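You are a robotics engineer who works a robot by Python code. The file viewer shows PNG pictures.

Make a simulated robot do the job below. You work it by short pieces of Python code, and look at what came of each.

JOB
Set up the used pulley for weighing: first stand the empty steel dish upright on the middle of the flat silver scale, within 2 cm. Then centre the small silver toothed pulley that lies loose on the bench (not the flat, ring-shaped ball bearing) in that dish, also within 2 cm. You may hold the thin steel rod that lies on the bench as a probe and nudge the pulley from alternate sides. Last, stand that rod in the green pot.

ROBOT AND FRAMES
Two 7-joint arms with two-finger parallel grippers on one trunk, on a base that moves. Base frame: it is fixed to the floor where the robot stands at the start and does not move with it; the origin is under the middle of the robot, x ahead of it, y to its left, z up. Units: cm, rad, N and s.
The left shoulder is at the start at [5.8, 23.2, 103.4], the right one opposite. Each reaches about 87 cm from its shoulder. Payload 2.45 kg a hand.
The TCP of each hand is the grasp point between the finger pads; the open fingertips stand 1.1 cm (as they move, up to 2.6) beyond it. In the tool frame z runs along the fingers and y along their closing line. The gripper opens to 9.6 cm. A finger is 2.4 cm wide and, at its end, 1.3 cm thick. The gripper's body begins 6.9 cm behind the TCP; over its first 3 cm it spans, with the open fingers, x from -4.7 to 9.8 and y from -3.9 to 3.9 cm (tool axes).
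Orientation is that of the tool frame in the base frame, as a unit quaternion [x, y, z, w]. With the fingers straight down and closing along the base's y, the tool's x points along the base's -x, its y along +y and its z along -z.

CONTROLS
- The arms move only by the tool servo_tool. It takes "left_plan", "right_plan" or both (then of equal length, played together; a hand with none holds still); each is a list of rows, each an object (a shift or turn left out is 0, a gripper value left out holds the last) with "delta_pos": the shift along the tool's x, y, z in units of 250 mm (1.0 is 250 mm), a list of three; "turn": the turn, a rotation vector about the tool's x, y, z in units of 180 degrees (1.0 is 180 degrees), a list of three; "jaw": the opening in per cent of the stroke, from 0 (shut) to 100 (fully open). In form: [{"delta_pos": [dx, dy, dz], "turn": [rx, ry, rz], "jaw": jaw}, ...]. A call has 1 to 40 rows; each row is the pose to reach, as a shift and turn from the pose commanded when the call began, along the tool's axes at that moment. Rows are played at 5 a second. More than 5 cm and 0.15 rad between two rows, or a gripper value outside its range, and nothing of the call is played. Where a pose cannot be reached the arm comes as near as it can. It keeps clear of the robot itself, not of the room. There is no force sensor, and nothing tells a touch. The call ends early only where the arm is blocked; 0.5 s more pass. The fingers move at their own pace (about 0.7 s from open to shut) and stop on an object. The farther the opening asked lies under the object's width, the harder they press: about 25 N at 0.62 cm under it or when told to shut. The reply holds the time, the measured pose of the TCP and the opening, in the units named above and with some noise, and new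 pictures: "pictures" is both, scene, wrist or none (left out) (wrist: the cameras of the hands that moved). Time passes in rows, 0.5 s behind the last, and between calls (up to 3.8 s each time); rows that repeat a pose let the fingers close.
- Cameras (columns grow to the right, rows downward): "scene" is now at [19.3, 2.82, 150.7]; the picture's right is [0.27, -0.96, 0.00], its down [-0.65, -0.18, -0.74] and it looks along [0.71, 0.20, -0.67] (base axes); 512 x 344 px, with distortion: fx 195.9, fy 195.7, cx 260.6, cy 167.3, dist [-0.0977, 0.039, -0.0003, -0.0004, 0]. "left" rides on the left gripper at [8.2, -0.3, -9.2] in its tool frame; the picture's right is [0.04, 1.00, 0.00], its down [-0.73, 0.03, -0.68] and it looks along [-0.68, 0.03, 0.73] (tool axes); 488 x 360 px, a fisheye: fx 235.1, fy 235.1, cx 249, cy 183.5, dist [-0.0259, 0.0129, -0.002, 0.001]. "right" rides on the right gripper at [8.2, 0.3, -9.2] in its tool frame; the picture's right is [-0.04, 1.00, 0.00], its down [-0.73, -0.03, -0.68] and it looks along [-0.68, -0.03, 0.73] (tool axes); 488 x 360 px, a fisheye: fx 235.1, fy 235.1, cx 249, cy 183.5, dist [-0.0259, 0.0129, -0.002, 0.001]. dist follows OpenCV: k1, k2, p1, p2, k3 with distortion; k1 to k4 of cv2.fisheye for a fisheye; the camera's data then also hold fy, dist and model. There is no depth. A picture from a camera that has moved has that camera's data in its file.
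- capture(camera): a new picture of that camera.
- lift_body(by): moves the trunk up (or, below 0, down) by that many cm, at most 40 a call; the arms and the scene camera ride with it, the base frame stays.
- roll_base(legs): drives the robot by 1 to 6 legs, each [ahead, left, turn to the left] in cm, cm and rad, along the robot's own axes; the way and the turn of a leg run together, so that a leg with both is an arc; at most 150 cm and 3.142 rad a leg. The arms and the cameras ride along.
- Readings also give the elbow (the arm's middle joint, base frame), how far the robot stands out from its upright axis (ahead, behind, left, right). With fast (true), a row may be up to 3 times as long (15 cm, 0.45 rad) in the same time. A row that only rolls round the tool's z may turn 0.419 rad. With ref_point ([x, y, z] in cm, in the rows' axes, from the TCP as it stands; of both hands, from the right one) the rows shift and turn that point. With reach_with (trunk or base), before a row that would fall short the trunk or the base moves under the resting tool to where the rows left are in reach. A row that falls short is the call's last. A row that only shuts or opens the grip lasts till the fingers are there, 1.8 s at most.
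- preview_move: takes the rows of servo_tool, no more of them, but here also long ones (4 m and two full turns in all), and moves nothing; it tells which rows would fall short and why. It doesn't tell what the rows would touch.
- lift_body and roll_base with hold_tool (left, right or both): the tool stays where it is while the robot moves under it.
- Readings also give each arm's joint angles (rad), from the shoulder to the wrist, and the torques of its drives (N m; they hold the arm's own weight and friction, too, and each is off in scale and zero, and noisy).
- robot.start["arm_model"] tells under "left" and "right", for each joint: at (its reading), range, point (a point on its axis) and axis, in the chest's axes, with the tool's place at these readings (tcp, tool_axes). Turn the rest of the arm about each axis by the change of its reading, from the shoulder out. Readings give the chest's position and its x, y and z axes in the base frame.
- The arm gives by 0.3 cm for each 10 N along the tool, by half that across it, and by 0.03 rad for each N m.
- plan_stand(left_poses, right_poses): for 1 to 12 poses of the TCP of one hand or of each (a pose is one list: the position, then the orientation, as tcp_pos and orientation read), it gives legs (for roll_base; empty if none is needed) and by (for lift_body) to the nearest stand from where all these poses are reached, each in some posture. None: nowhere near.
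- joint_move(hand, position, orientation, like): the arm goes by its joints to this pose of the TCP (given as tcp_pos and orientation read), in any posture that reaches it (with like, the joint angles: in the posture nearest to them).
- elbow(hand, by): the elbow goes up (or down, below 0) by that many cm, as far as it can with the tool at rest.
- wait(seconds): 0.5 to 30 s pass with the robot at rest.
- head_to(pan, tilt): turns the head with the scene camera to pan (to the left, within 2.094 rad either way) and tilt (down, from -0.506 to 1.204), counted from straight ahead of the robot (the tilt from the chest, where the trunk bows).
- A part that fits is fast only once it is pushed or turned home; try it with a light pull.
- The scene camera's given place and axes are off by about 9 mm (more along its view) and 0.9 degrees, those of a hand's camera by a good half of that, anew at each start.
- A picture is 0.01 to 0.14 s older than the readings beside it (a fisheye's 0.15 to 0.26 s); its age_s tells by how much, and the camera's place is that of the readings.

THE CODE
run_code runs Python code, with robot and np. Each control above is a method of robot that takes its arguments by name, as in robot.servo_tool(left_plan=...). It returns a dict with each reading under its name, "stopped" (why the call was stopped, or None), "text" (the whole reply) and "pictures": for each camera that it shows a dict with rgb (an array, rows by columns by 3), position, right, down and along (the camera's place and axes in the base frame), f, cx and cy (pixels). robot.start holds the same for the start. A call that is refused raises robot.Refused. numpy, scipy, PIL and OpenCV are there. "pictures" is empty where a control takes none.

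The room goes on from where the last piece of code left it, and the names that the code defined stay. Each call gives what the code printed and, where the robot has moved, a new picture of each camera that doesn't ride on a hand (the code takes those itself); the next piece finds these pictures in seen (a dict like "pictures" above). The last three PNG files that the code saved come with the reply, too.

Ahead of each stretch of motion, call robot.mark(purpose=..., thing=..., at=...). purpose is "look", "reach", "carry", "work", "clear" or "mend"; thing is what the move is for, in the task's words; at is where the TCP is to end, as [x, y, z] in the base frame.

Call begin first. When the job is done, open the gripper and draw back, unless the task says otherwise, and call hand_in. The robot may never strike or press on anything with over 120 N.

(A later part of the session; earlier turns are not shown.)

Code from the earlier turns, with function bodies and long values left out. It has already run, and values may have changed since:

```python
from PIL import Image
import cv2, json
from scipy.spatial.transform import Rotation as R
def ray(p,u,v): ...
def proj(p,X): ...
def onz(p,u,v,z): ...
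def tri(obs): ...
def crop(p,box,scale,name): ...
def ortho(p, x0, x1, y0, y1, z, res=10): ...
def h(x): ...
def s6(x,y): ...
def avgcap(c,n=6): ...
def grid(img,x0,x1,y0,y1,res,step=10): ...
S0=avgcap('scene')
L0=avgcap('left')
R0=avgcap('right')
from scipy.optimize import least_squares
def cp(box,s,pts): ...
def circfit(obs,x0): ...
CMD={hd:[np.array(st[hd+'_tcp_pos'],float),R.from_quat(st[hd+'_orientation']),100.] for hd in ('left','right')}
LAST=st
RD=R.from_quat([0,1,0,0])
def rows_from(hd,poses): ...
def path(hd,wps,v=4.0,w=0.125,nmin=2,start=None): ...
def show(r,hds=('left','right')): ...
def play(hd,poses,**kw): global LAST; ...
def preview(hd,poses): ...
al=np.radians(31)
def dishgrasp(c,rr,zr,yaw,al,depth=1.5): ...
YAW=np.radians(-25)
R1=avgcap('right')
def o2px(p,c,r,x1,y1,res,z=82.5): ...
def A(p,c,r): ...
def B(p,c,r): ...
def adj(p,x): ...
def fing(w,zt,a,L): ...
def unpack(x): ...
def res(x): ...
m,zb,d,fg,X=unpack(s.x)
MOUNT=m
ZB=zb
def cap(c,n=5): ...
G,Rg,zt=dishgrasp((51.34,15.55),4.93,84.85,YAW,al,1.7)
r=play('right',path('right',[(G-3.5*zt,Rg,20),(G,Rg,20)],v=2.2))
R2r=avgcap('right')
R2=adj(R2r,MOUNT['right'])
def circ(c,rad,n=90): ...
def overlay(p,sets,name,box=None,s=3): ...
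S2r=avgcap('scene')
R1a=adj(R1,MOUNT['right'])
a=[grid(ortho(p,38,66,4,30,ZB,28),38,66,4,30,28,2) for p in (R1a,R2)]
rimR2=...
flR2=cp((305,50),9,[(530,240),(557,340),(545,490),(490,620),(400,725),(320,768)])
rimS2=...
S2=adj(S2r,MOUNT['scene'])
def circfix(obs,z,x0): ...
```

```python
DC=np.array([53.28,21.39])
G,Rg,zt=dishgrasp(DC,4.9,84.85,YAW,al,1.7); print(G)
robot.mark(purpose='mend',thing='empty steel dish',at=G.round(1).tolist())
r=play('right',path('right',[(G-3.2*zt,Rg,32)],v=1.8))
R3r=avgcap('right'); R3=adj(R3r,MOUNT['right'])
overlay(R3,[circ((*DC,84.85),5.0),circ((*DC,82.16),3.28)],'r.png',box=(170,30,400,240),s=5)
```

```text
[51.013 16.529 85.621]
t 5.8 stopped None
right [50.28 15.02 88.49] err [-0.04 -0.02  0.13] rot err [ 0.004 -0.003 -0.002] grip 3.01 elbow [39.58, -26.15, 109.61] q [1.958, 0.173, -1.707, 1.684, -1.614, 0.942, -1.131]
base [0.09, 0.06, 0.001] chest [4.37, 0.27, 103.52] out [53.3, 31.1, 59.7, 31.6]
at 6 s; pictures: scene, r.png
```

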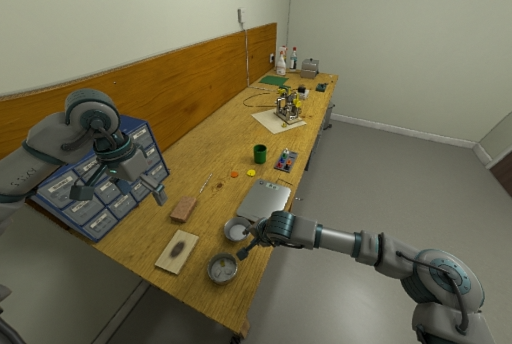

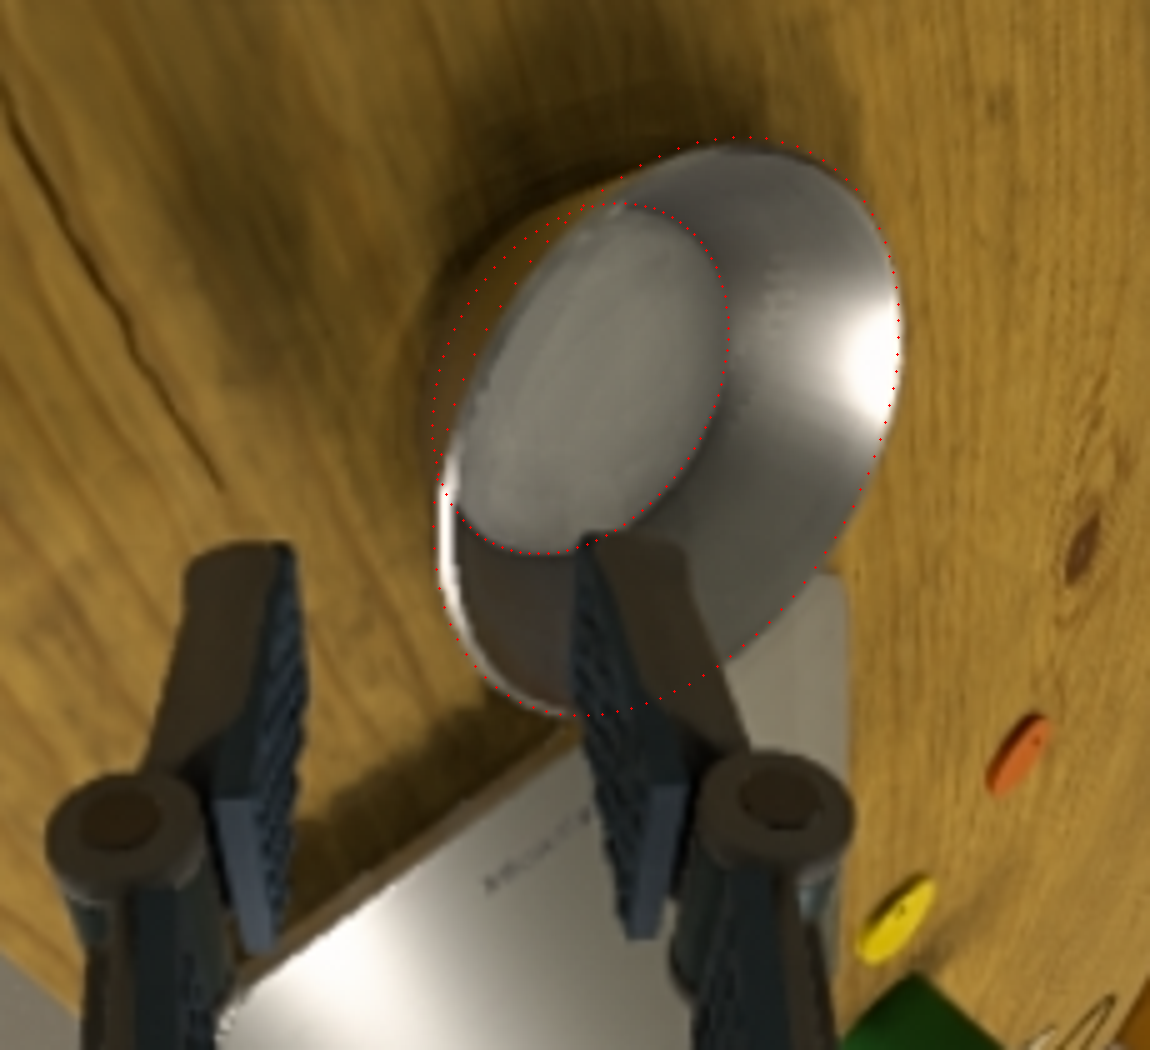

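```python
G=G-0.1*zt
pp=path('right',[(G,Rg,32)],v=0.8)
print(len(pp))
r=play('right',pp+[(G,Rg,32),(G,Rg,0)])
R4r=avgcap('right'); R4=adj(R4r,MOUNT['right'])
overlay(R4,[circ((*DC,84.85),5.0),circ((*DC,82.16),3.28)],'r.png',box=(170,30,400,240),s=5)
```

```text
6
t 8.0 stopped None
right [50.83 16.3  85.74] err [-0.16 -0.18  0.03] rot err [ 0.    -0.    -0.001] grip 0.45 elbow [40.08, -24.56, 107.89] q [1.911, 0.126, -1.733, 1.625, -1.649, 0.915, -1.138]
base [0.09, 0.06, 0.001] chest [4.36, 0.28, 103.52] out [54.0, 31.1, 59.7, 30.2]
at 8 s; pictures: scene, r.png
```

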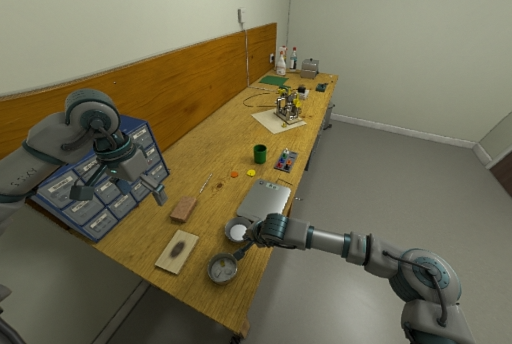

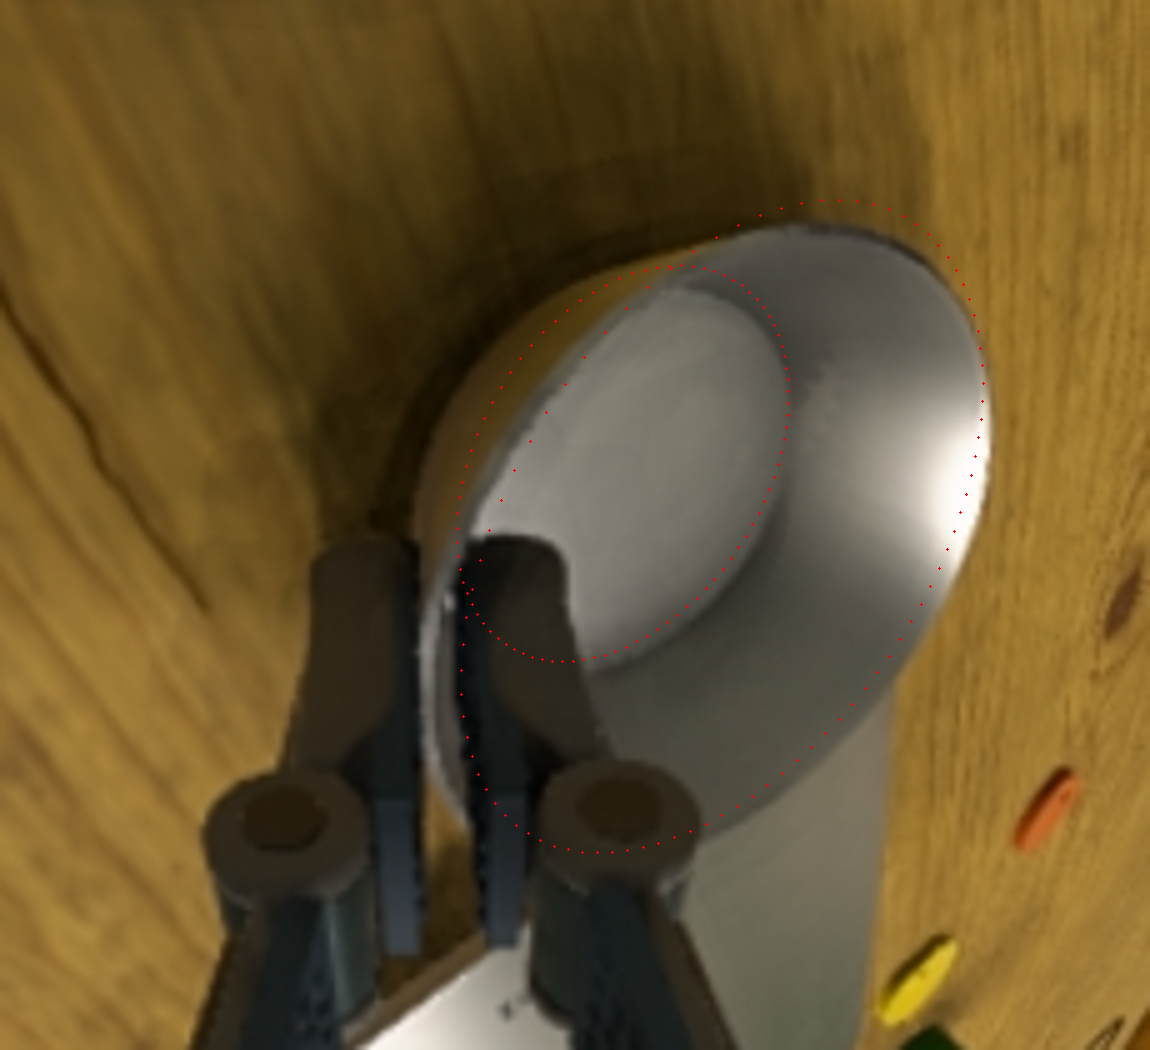

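```python
rimR4=cp((170,30),5,[(800,222),(880,237),(950,285),(983,360),(991,440),(975,540),(935,620),(880,705),(810,775),(740,822),(720,240),(640,290),(570,350),(510,430),(465,520),(432,600),(420,670),(428,750),(460,820)])
flR4=cp((170,30),5,[(680,288),(740,305),(780,360),(792,430),(778,510),(735,585),(670,645),(600,671)])
def fitdish(obs,x0,H=2.69,rr=5.0,rf=3.28):
    def f(x):
        n=R.from_rotvec([x[3],x[4],0]).apply([0,0,1]); r=[]
        for p,rimp,flp in obs:
            for pts,c,rad in ((rimp,x[:3],rr),(flp,x[:3]-H*n,rf)):
                for u,v in pts:
                    o,dd=ray(p,u,v); Y=o+dd*((c-o)@n)/(dd@n); r.append(np.linalg.norm(Y-c)-rad)
        return r
    s=least_squares(f,x0); return s.x,np.std(s.fun)
x,e=fitdish([(R4,rimR4,flR4)],[53,21,85,0,0]); print(x,np.degrees(x[3:]),e); DX=x
S0a=adj(S0,MOUNT['scene']);R0a=adj(R0,MOUNT['right']);L0a=adj(L0,MOUNT['left'])
a=[grid(ortho(p,54,86,2,28,83.5,19),54,86,2,28,19,2) for p in (S0a,R0a,R1a)]
Image.fromarray(np.hstack(a)).save('o1.png')
a=[grid(ortho(p,54,86,2,28,83.5,19),54,86,2,28,19,2) for p in (L0a,R2,R3)]
Image.fromarray(np.hstack(a)).save('o2.png')
```

```text
[53.331 20.933 84.982  0.071 -0.041] [ 4.05  -2.335] 0.04970874454076448
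at 8 s; pictures: o1.png, o2.png
```

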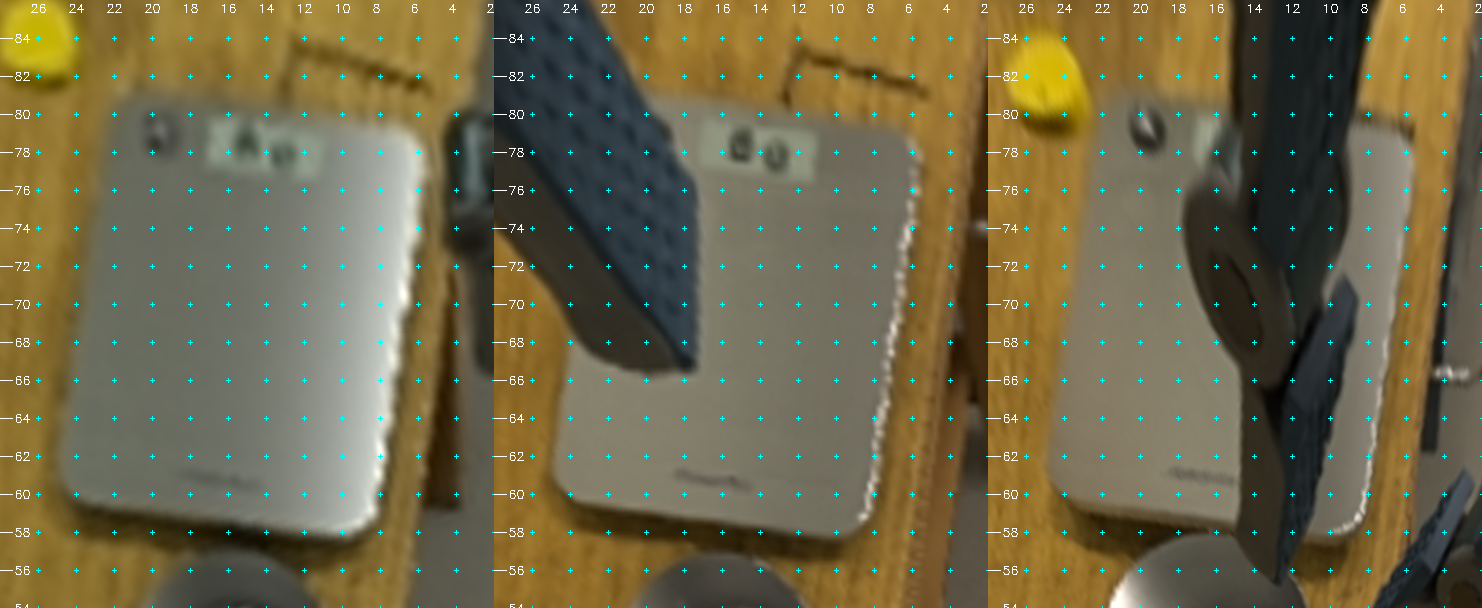

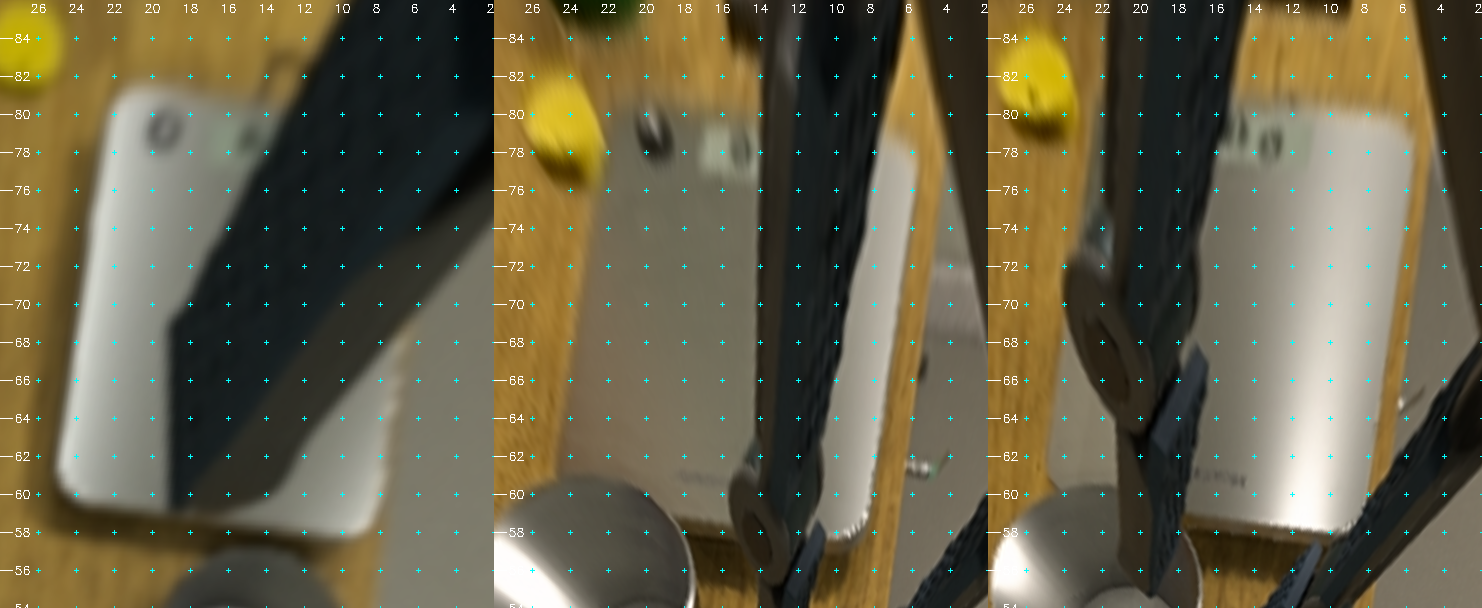

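```python
pm=np.array(r['right_tcp_pos']); qm=R.from_quat(r['right_orientation'])
dish_t=qm.inv().apply(DX[:3]-pm)           # rim centre in tool frame
Rp=R.from_rotvec([-DX[3],-DX[4],0])*Rg
SC=np.array([69.1,15.25]); ZS=83.5; HD=84.85-ZB
Pl=np.array([*SC,ZS+HD])-Rp.apply(dish_t); print(dish_t,Pl)
robot.mark(purpose='carry',thing='empty steel dish',at=Pl.round(1).tolist())
G0=CMD['right'][0]
pp=path('right',[(G0+[0.3,-0.1,3.2],Rg,0),(G0*.55+Pl*.45+[0,0,4.2],Rp,0),(Pl+[0,0,1.3],Rp,0)],v=2.8)
print(len(pp)); preview('right',pp+[(Pl,Rp,0)])
r=play('right',pp)
R5r=avgcap('right'); R5=adj(R5r,MOUNT['right'])
pm=np.array(r['right_tcp_pos']); qm=R.from_quat(r['right_orientation']); c=pm+qm.apply(dish_t); print(c)
overlay(R5,[circ(c,5.0),circ(c-[0,0,2.69],3.28)],'r.png',s=3)
```

```text
[-0.304  4.115  3.357] [66.642 10.684 87.782]
10
every row is in reach
t 10.5 stopped None
right [66.5  10.45 89.18] err [-0.14 -0.23  0.1 ] rot err [ 0.003 -0.005  0.   ] grip 0.45 elbow [39.93, -21.13, 106.55] q [1.857, 0.026, -1.597, 0.925, -1.361, 1.157, -1.827]
base [0.09, 0.06, 0.001] chest [4.47, 0.28, 103.49] out [69.9, 31.0, 59.7, 28.9]
[68.962 15.02  88.02 ]
at 10 s; pictures: scene, r.png
```

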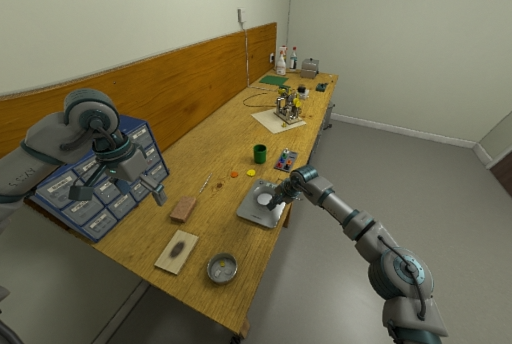

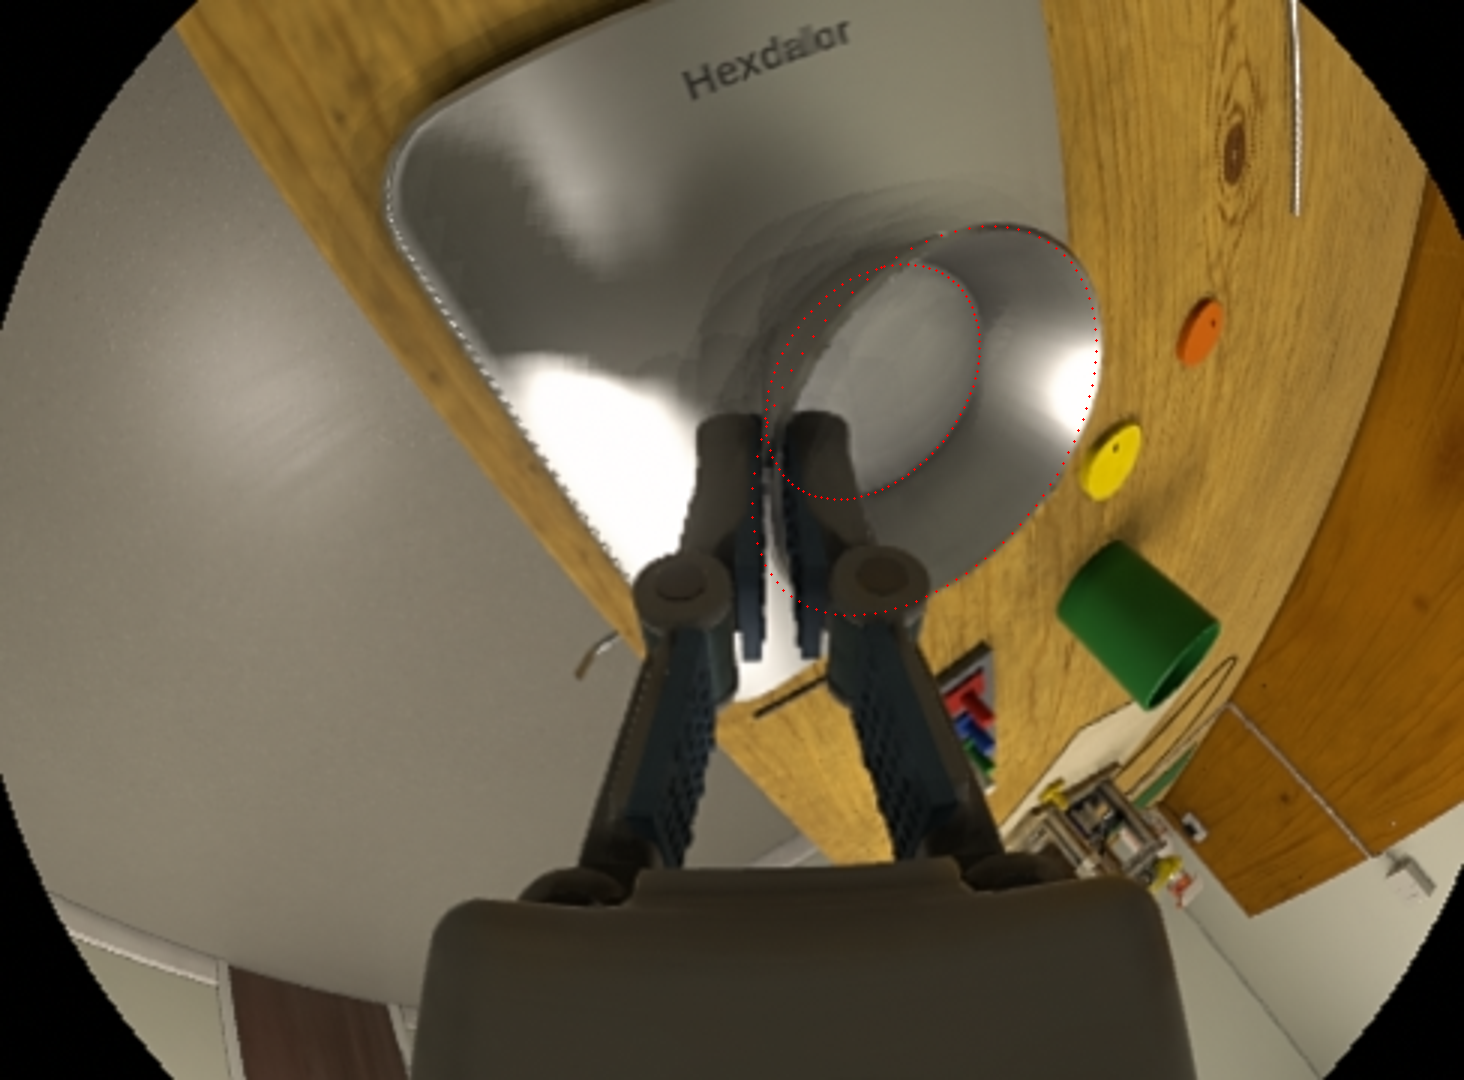

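```python
Image.fromarray(grid(ortho(R5,54,86,2,28,83.5,19),54,86,2,28,19,2)).save('o1.png')
Pl2=Pl+[0.15,0.2,-0.12]
pp=path('right',[(Pl2,Rp,0)],v=0.6)
r=play('right',pp+[(Pl2,Rp,0),(Pl2,Rp,25)])
R6=cap('right')
pm=np.array(r['right_tcp_pos']); qm=R.from_quat(r['right_orientation']); c=pm+qm.apply(dish_t); print(c)
overlay(R6,[circ(c,5.0),circ(c-[0,0,2.69],3.28)],'r.png',box=(170,30,400,240),s=5)
```

```text
t 12.3 stopped None
right [66.86 10.83 87.78] err [ 0.07 -0.05  0.12] rot err [ 0.002 -0.    -0.001] grip 2.42 elbow [39.87, -20.53, 105.3] q [1.833, 0.007, -1.604, 0.894, -1.368, 1.143, -1.845]
base [0.09, 0.06, 0.001] chest [4.47, 0.28, 103.49] out [70.2, 31.0, 59.7, 28.8]
[69.321 15.397 86.604]
at 12 s; pictures: scene, o1.png, r.png
```

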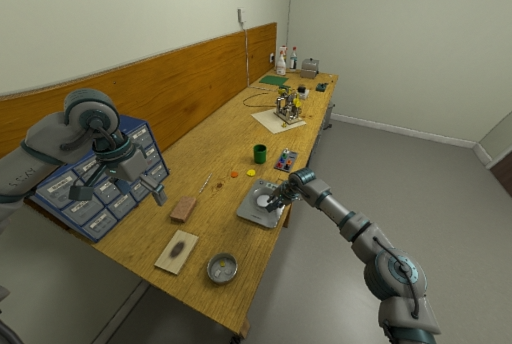

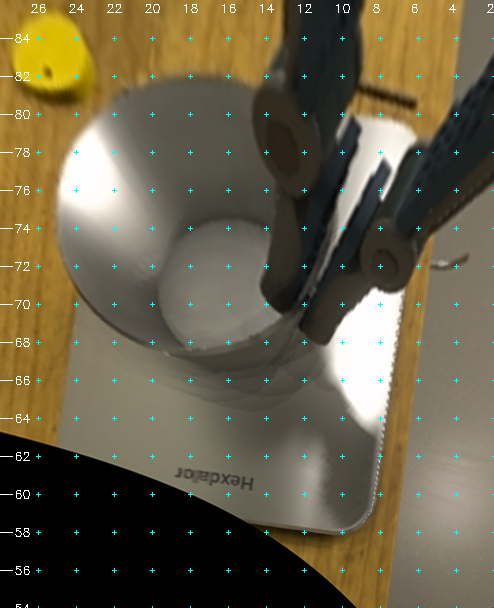

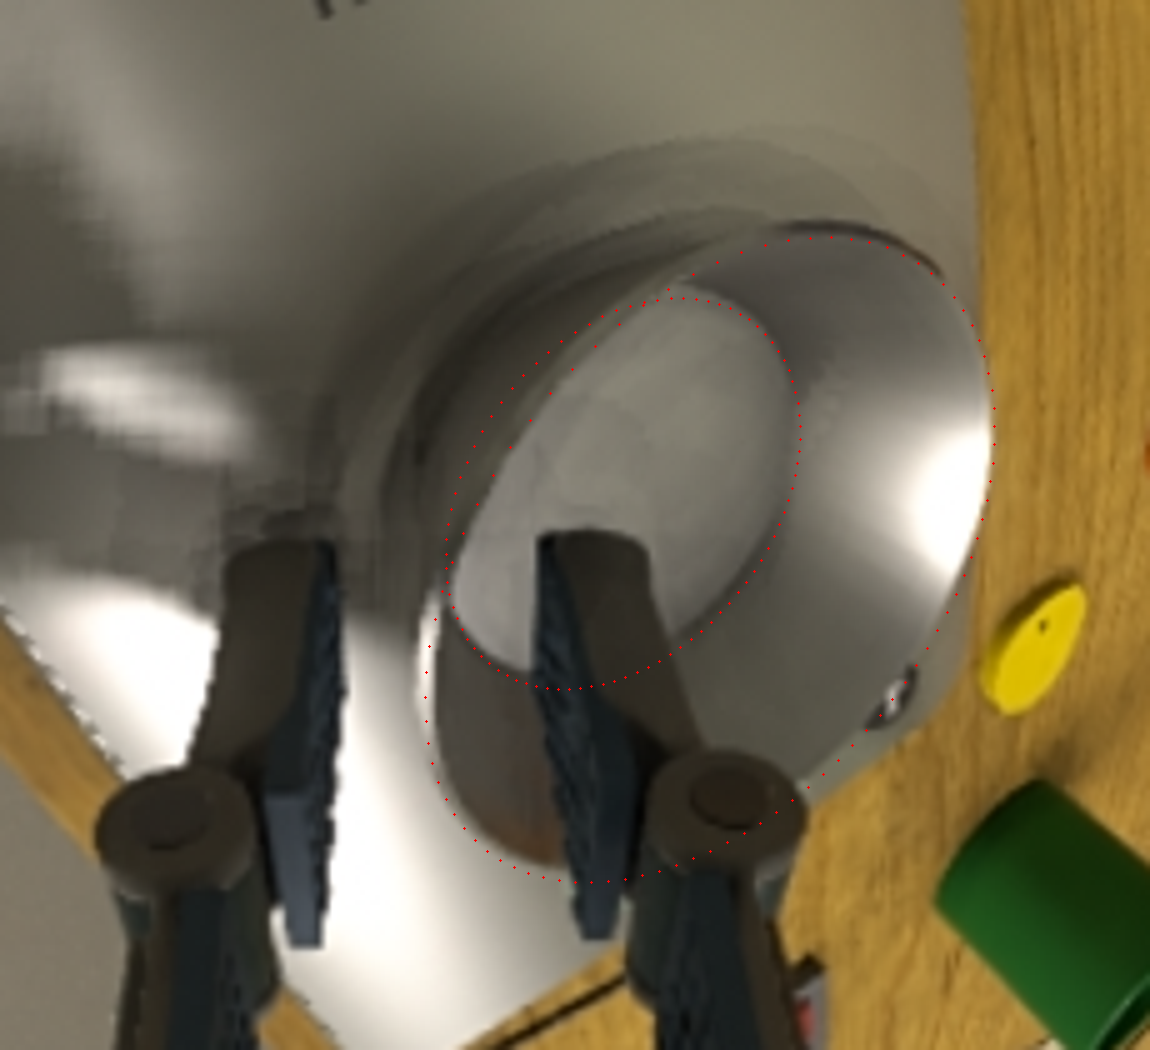

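```python
S3=cap('scene',10)
tiles=[]
for p in (S0a,R0a,R1a,R2,R3,R4):
    u,v=proj(p,[76,67.5,82.3])[0]; u=int(u);v=int(v); print(u,v)
    t=Image.fromarray(p['rgb']).crop((u-14,v-14,u+14,v+14)).resize((448,448),Image.BICUBIC); tiles.append(np.array(t))
Image.fromarray(np.vstack([np.hstack(tiles[:3]),np.hstack(tiles[3:])])).save('a.png')
crop(S3,(240,50,360,170),9,'b.png')
crop(R5,(310,200,430,320),9,'c.png')
```

```text
169 169
458 174
438 71
458 82
444 78
453 84
at 12 s; pictures: a.png, b.png, c.png
```

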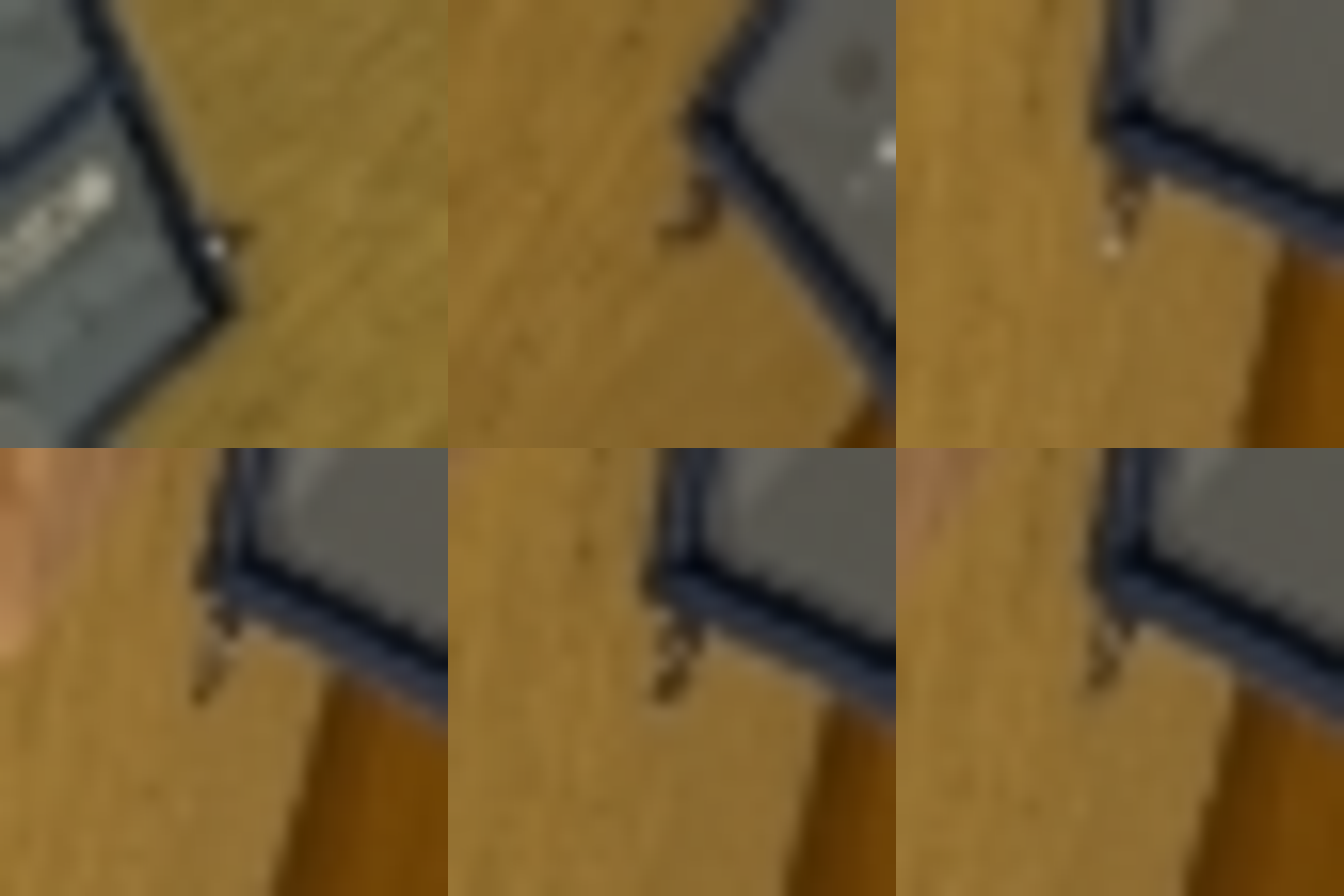

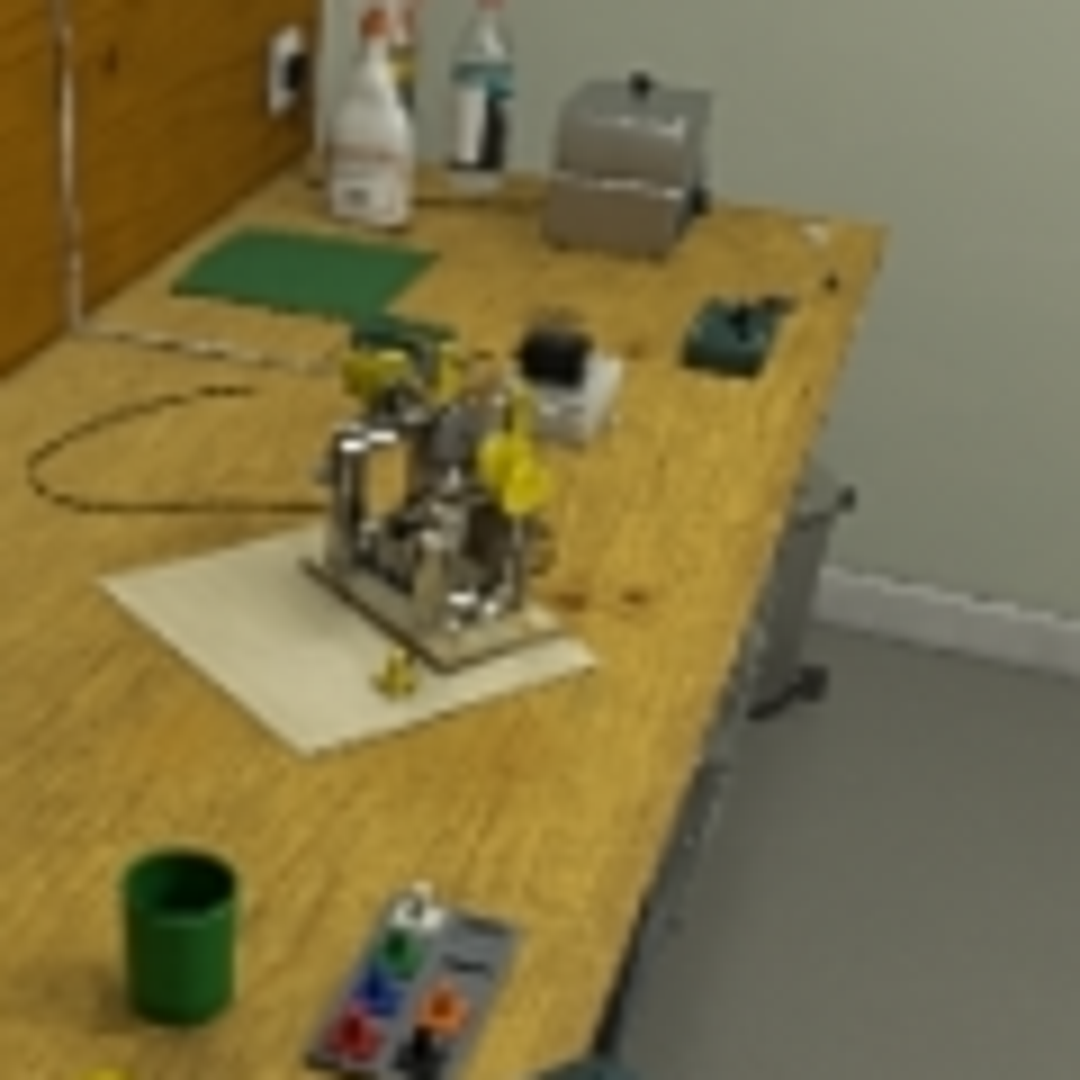

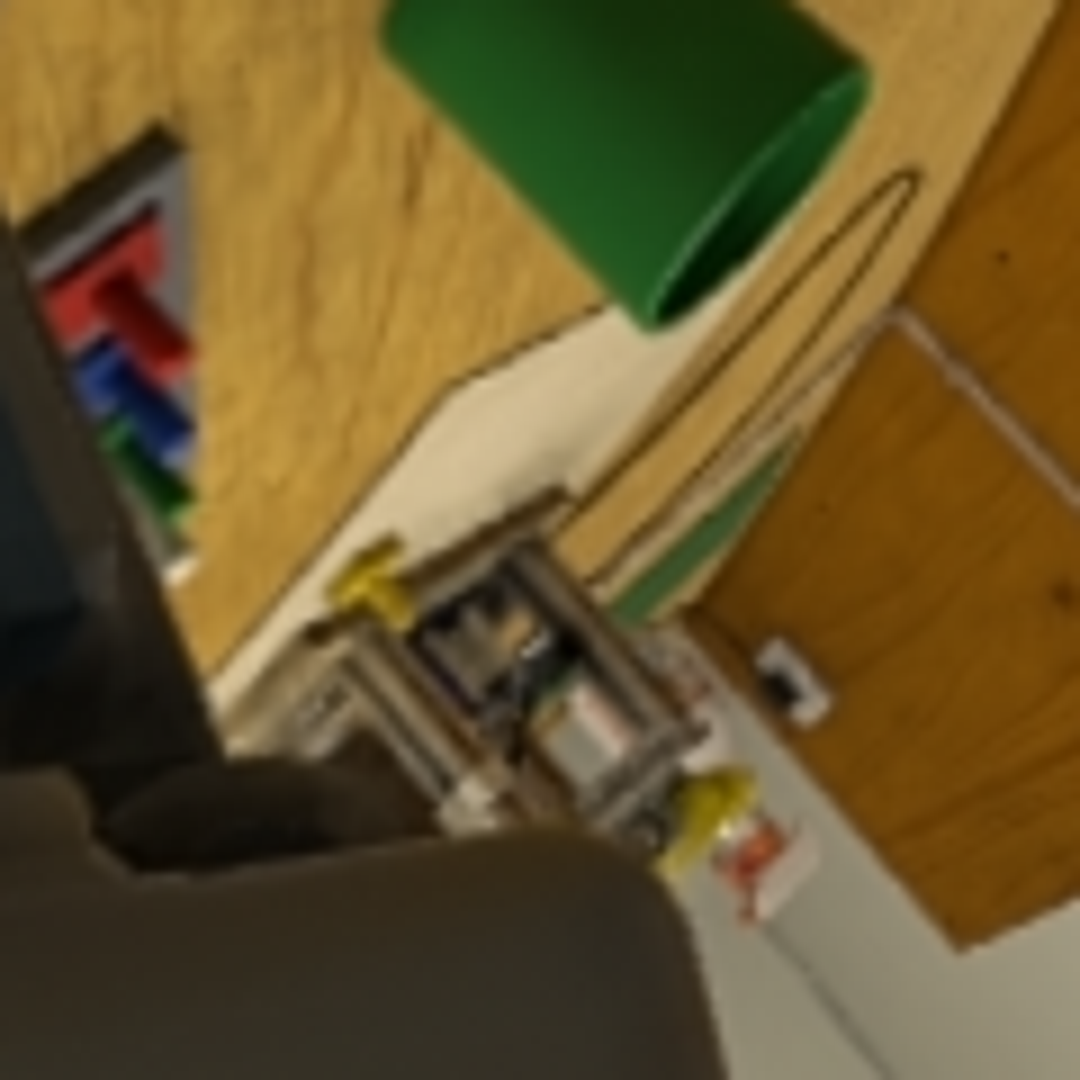

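```python
zp=Rp.apply([0,0,1]); P0=CMD['right'][0]
HOME_R=np.array([44.,-14.,113.])
robot.mark(purpose='clear',thing='empty steel dish',at=HOME_R.tolist())
pp=path('right',[(P0-3.5*zp,Rp,25),(P0-8*zp+[0,0,2],Rp,30),(HOME_R,RD,50)],v=3.8)
print(len(pp)); preview('right',pp)
r=play('right',pp)
R7=cap('right'); S4=cap('scene')
crop(R7,(0,0,488,360),3,'r.png')
a=[grid(ortho(S4,54,86,2,28,z,19),54,86,2,28,19,2) for z in (83.5,86.6)]
Image.fromarray(np.hstack(a)).save('o1.png')
print('wheel',onz(R1a,40,60,3),onz(S4,235,340,5))
```

```text
15
every row is in reach
t 16.2 stopped None
right [ 43.65 -14.17 113.28] err [-0.35 -0.17  0.28] rot err [-0.004 -0.002 -0.   ] grip 4.86 elbow [28.17, -40.4, 123.17] q [2.473, 0.607, -1.616, 1.66, -0.939, 1.866, -2.004]
base [0.09, 0.06, 0.001] chest [4.23, 0.13, 103.69] out [48.6, 31.1, 59.6, 47.0]
wheel [ 24.145 -20.444   3.   ] [25.742 19.916  5.   ]
at 16 s; pictures: scene, r.png, o1.png
```

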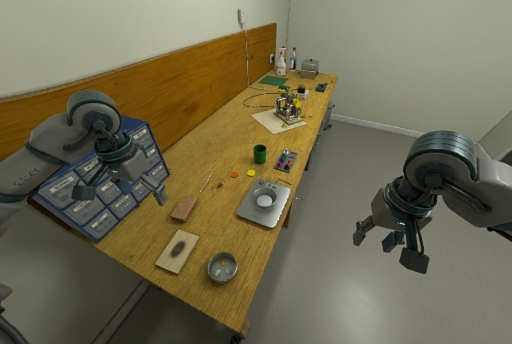

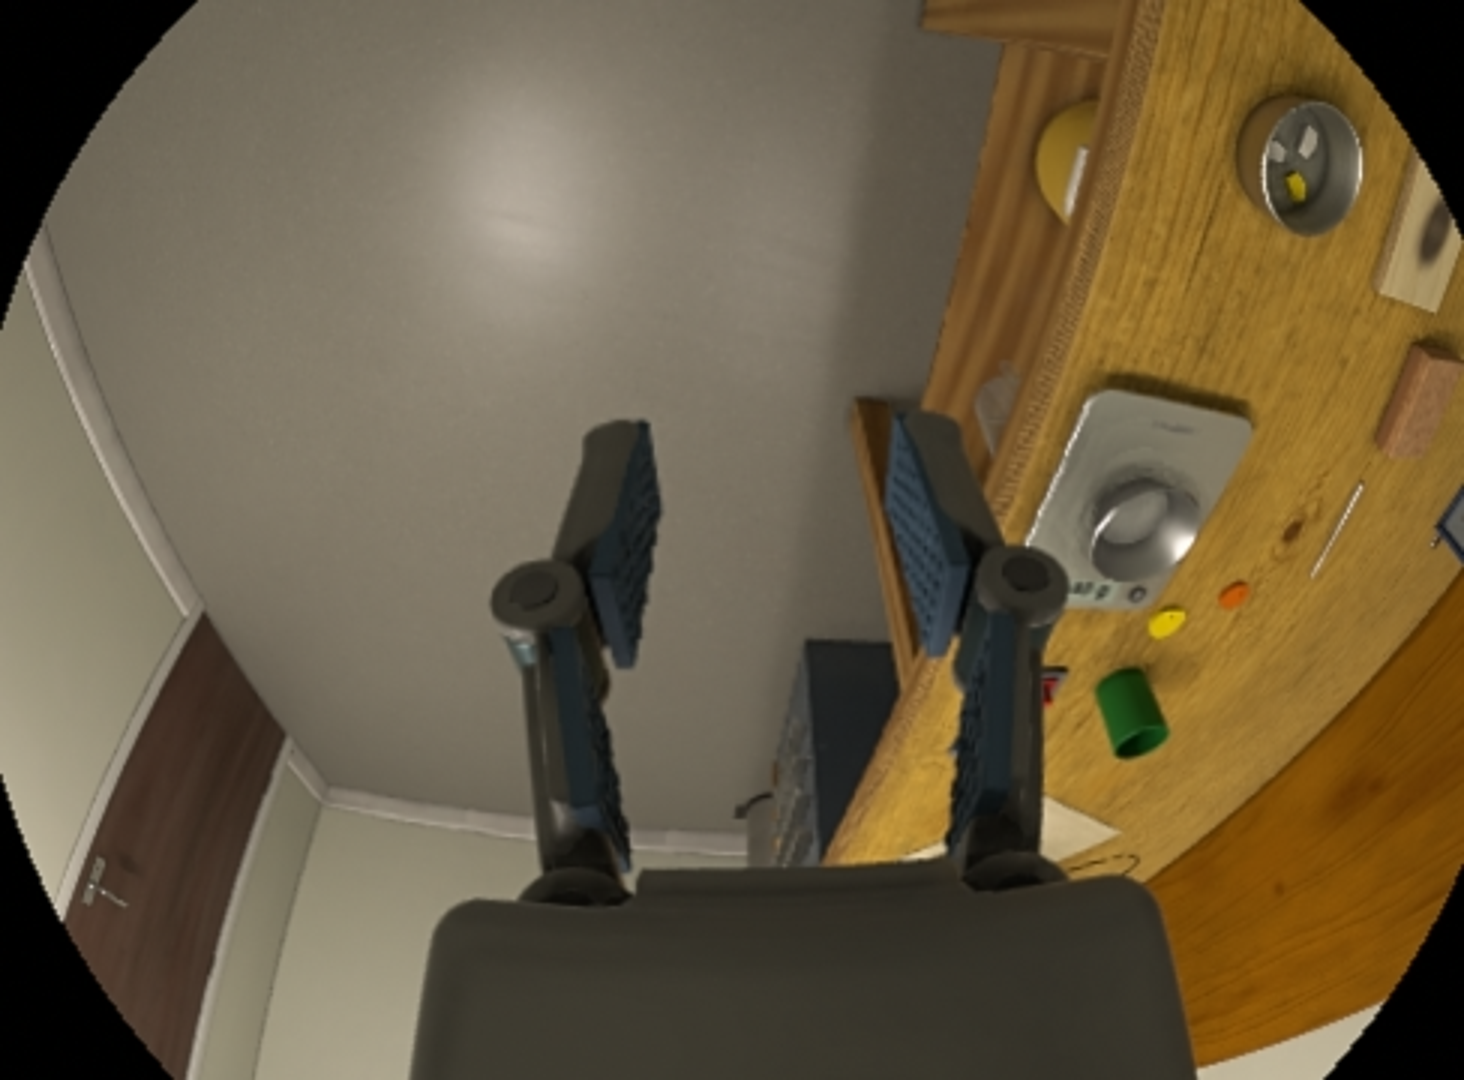

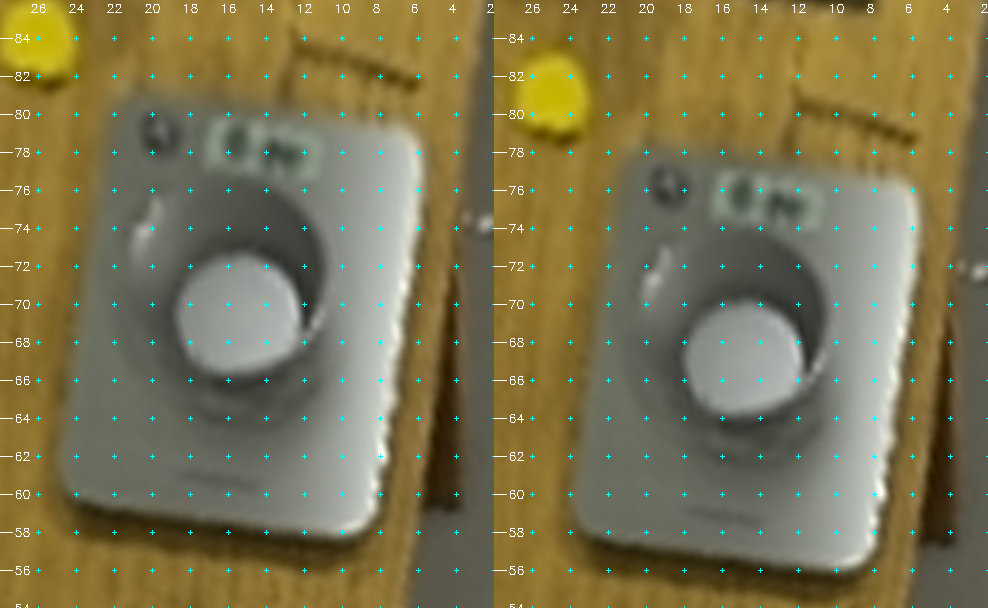

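```python
print('leg foot',onz(R7,922/3,28/3,0),onz(R7,925/3,0,0),'midleg',onz(R7,855/3,398/3,0),'cab',onz(R7,806/3,641/3,0),'wall',onz(R7,200/3,612/3,0),onz(R7,325/3,790/3,0),onz(R7,30/3,250/3,0))
print('leg R1',onz(R1a,375/3,45/3,0))
def leg_to(a,b):
    th=(b[2]-a[2]+np.pi)%(2*np.pi)-np.pi; dv=R.from_rotvec([0,0,-a[2]]).apply([b[0]-a[0],b[1]-a[1],0])
    k=1 if abs(th)<1e-6 else (th/2)/np.sin(th/2)
    v=R.from_rotvec([0,0,-th/2]).apply(dv)*k
    return [float(v[0]),float(v[1]),float(th)]
def simlegs(a,legs,n=40):
    a=np.array(a,float); out=[a.copy()]
    for l in legs:
        for i in range(n):
            hd=a[2]+l[2]/n/2; a[0]+=(np.cos(hd)*l[0]-np.sin(hd)*l[1])/n; a[1]+=(np.sin(hd)*l[0]+np.cos(hd)*l[1])/n; a[2]+=l[2]/n; out.append(a.copy())
    return np.array(out)
def edge_y(x): return 7-0.117*(x-58)
def clearance(tr):
    c=[]
    for x,y,t in tr:
        pts=[(sx*31,yy) for sx in(-1,1) for yy in np.linspace(-28,28,9)]+[(xx,sy*28) for sy in(-1,1) for xx in np.linspace(-31,31,9)]
        W=np.array([[x+np.cos(t)*a-np.sin(t)*b,y+np.sin(t)*a+np.cos(t)*b] for a,b in pts])
        dx=np.maximum(0,33-W[:,0]); dy=np.maximum(0,edge_y(np.maximum(W[:,0],33))-W[:,1]); c.append(np.hypot(dx,dy).min())
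    return np.array(c)
a0=(0.09,0.06,0.001); a1=(-4,-36,0.); a2=(120,-44,1.454)
legs=[leg_to(a0,a1),leg_to(a1,a2)]; print(legs)
tr=simlegs(a0,legs); print(tr[-1],clearance(tr).round(0))
```

```text
leg foot [35.367 13.982  0.   ] [30.249 14.428  0.   ] midleg [108.981   4.31    0.   ] cab [185.019  -4.647   0.   ] wall [ 171.244 -208.619    0.   ] [ 296.142 -224.108    0.   ] [  37.795 -196.927    0.   ]
leg R1 [35.097 14.316  0.   ]
[[-4.108029659166664, -36.05795199499996, -0.0009999999999998899], [95.52748047950534, -96.68628906319388, 1.4539999999999997]]
[120.007 -44.      1.454] [ 2.  2.  2.  2.  2.  2.  3.  3.  3.  3.  3.  3.  3.  3.  3.  3.  4.  4.  4.  4.  4.  4.  4.  5.  6.  6.  7.  8.  9.  9. 10. 11. 12. 13. 14. 14. 15.
 16. 17. 18. 19. 20. 21. 22. 23. 24. 24. 25. 26. 26. 27. 27. 28. 28. 28. 29. 29. 29. 29. 29. 29. 29. 28. 28. 27. 27. 26. 26. 25. 24. 24. 23. 22. 21.
 20. 19. 18. 16. 15. 14. 13.]
at 16 s; pictures: none, as the robot has not moved
```

```python
def base_update(r,old):
    new=r['robot x, y, heading']; Rz=R.from_rotvec([0,0,new[2]-old[2]])
    for hd in CMD:
        CMD[hd][0]=Rz.apply(CMD[hd][0]-[old[0],old[1],0])+[new[0],new[1],0]; CMD[hd][1]=Rz*CMD[hd][1]
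def drive(legs,**kw):
    global LAST
    old=LAST['robot x, y, heading']; r=robot.roll_base(legs=legs,**kw); LAST=r; base_update(r,old); show(r); return r
a1=(-7,-36,0.)
legs=[leg_to(a0,a1),leg_to(a1,a2)]
robot.mark(purpose='look',thing='small silver toothed pulley',at=[139,-2,113])
r=drive(legs)
S5=cap('scene',8); L5=cap('left',8); R8=cap('right',8)
crop(S5,(0,0,512,344),3,'s.png'); crop(L5,(0,0,488,360),3,'l.png'); crop(R8,(0,0,488,360),3,'r.png')
```

```text
t 22.2 stopped stopped in leg 1: the robot was blocked (the scanner: something stands in the base's way); the commanded pose is now the measured one
left [ 37.08  24.79 114.49] err [-0.14 -0.01 -0.04] rot err [0.002 0.    0.001] grip 9.62 elbow [12.26, 38.38, 120.56] q [2.902, 1.054, -2.1, 1.681, -0.986, 2.009, -2.531]
right [ 41.19 -27.19 113.4 ] err [-0.26 -0.02  0.4 ] rot err [ 0.    -0.004  0.003] grip 4.86 elbow [25.85, -53.34, 123.16] q [2.473, 0.606, -1.614, 1.658, -0.939, 1.866, -2.005]
base [-2.5, -13.24, 0.004] chest [1.65, -13.39, 103.76] out [48.6, 31.0, 59.6, 46.9]
at 22 s; pictures: scene, s.png, l.png, r.png
```

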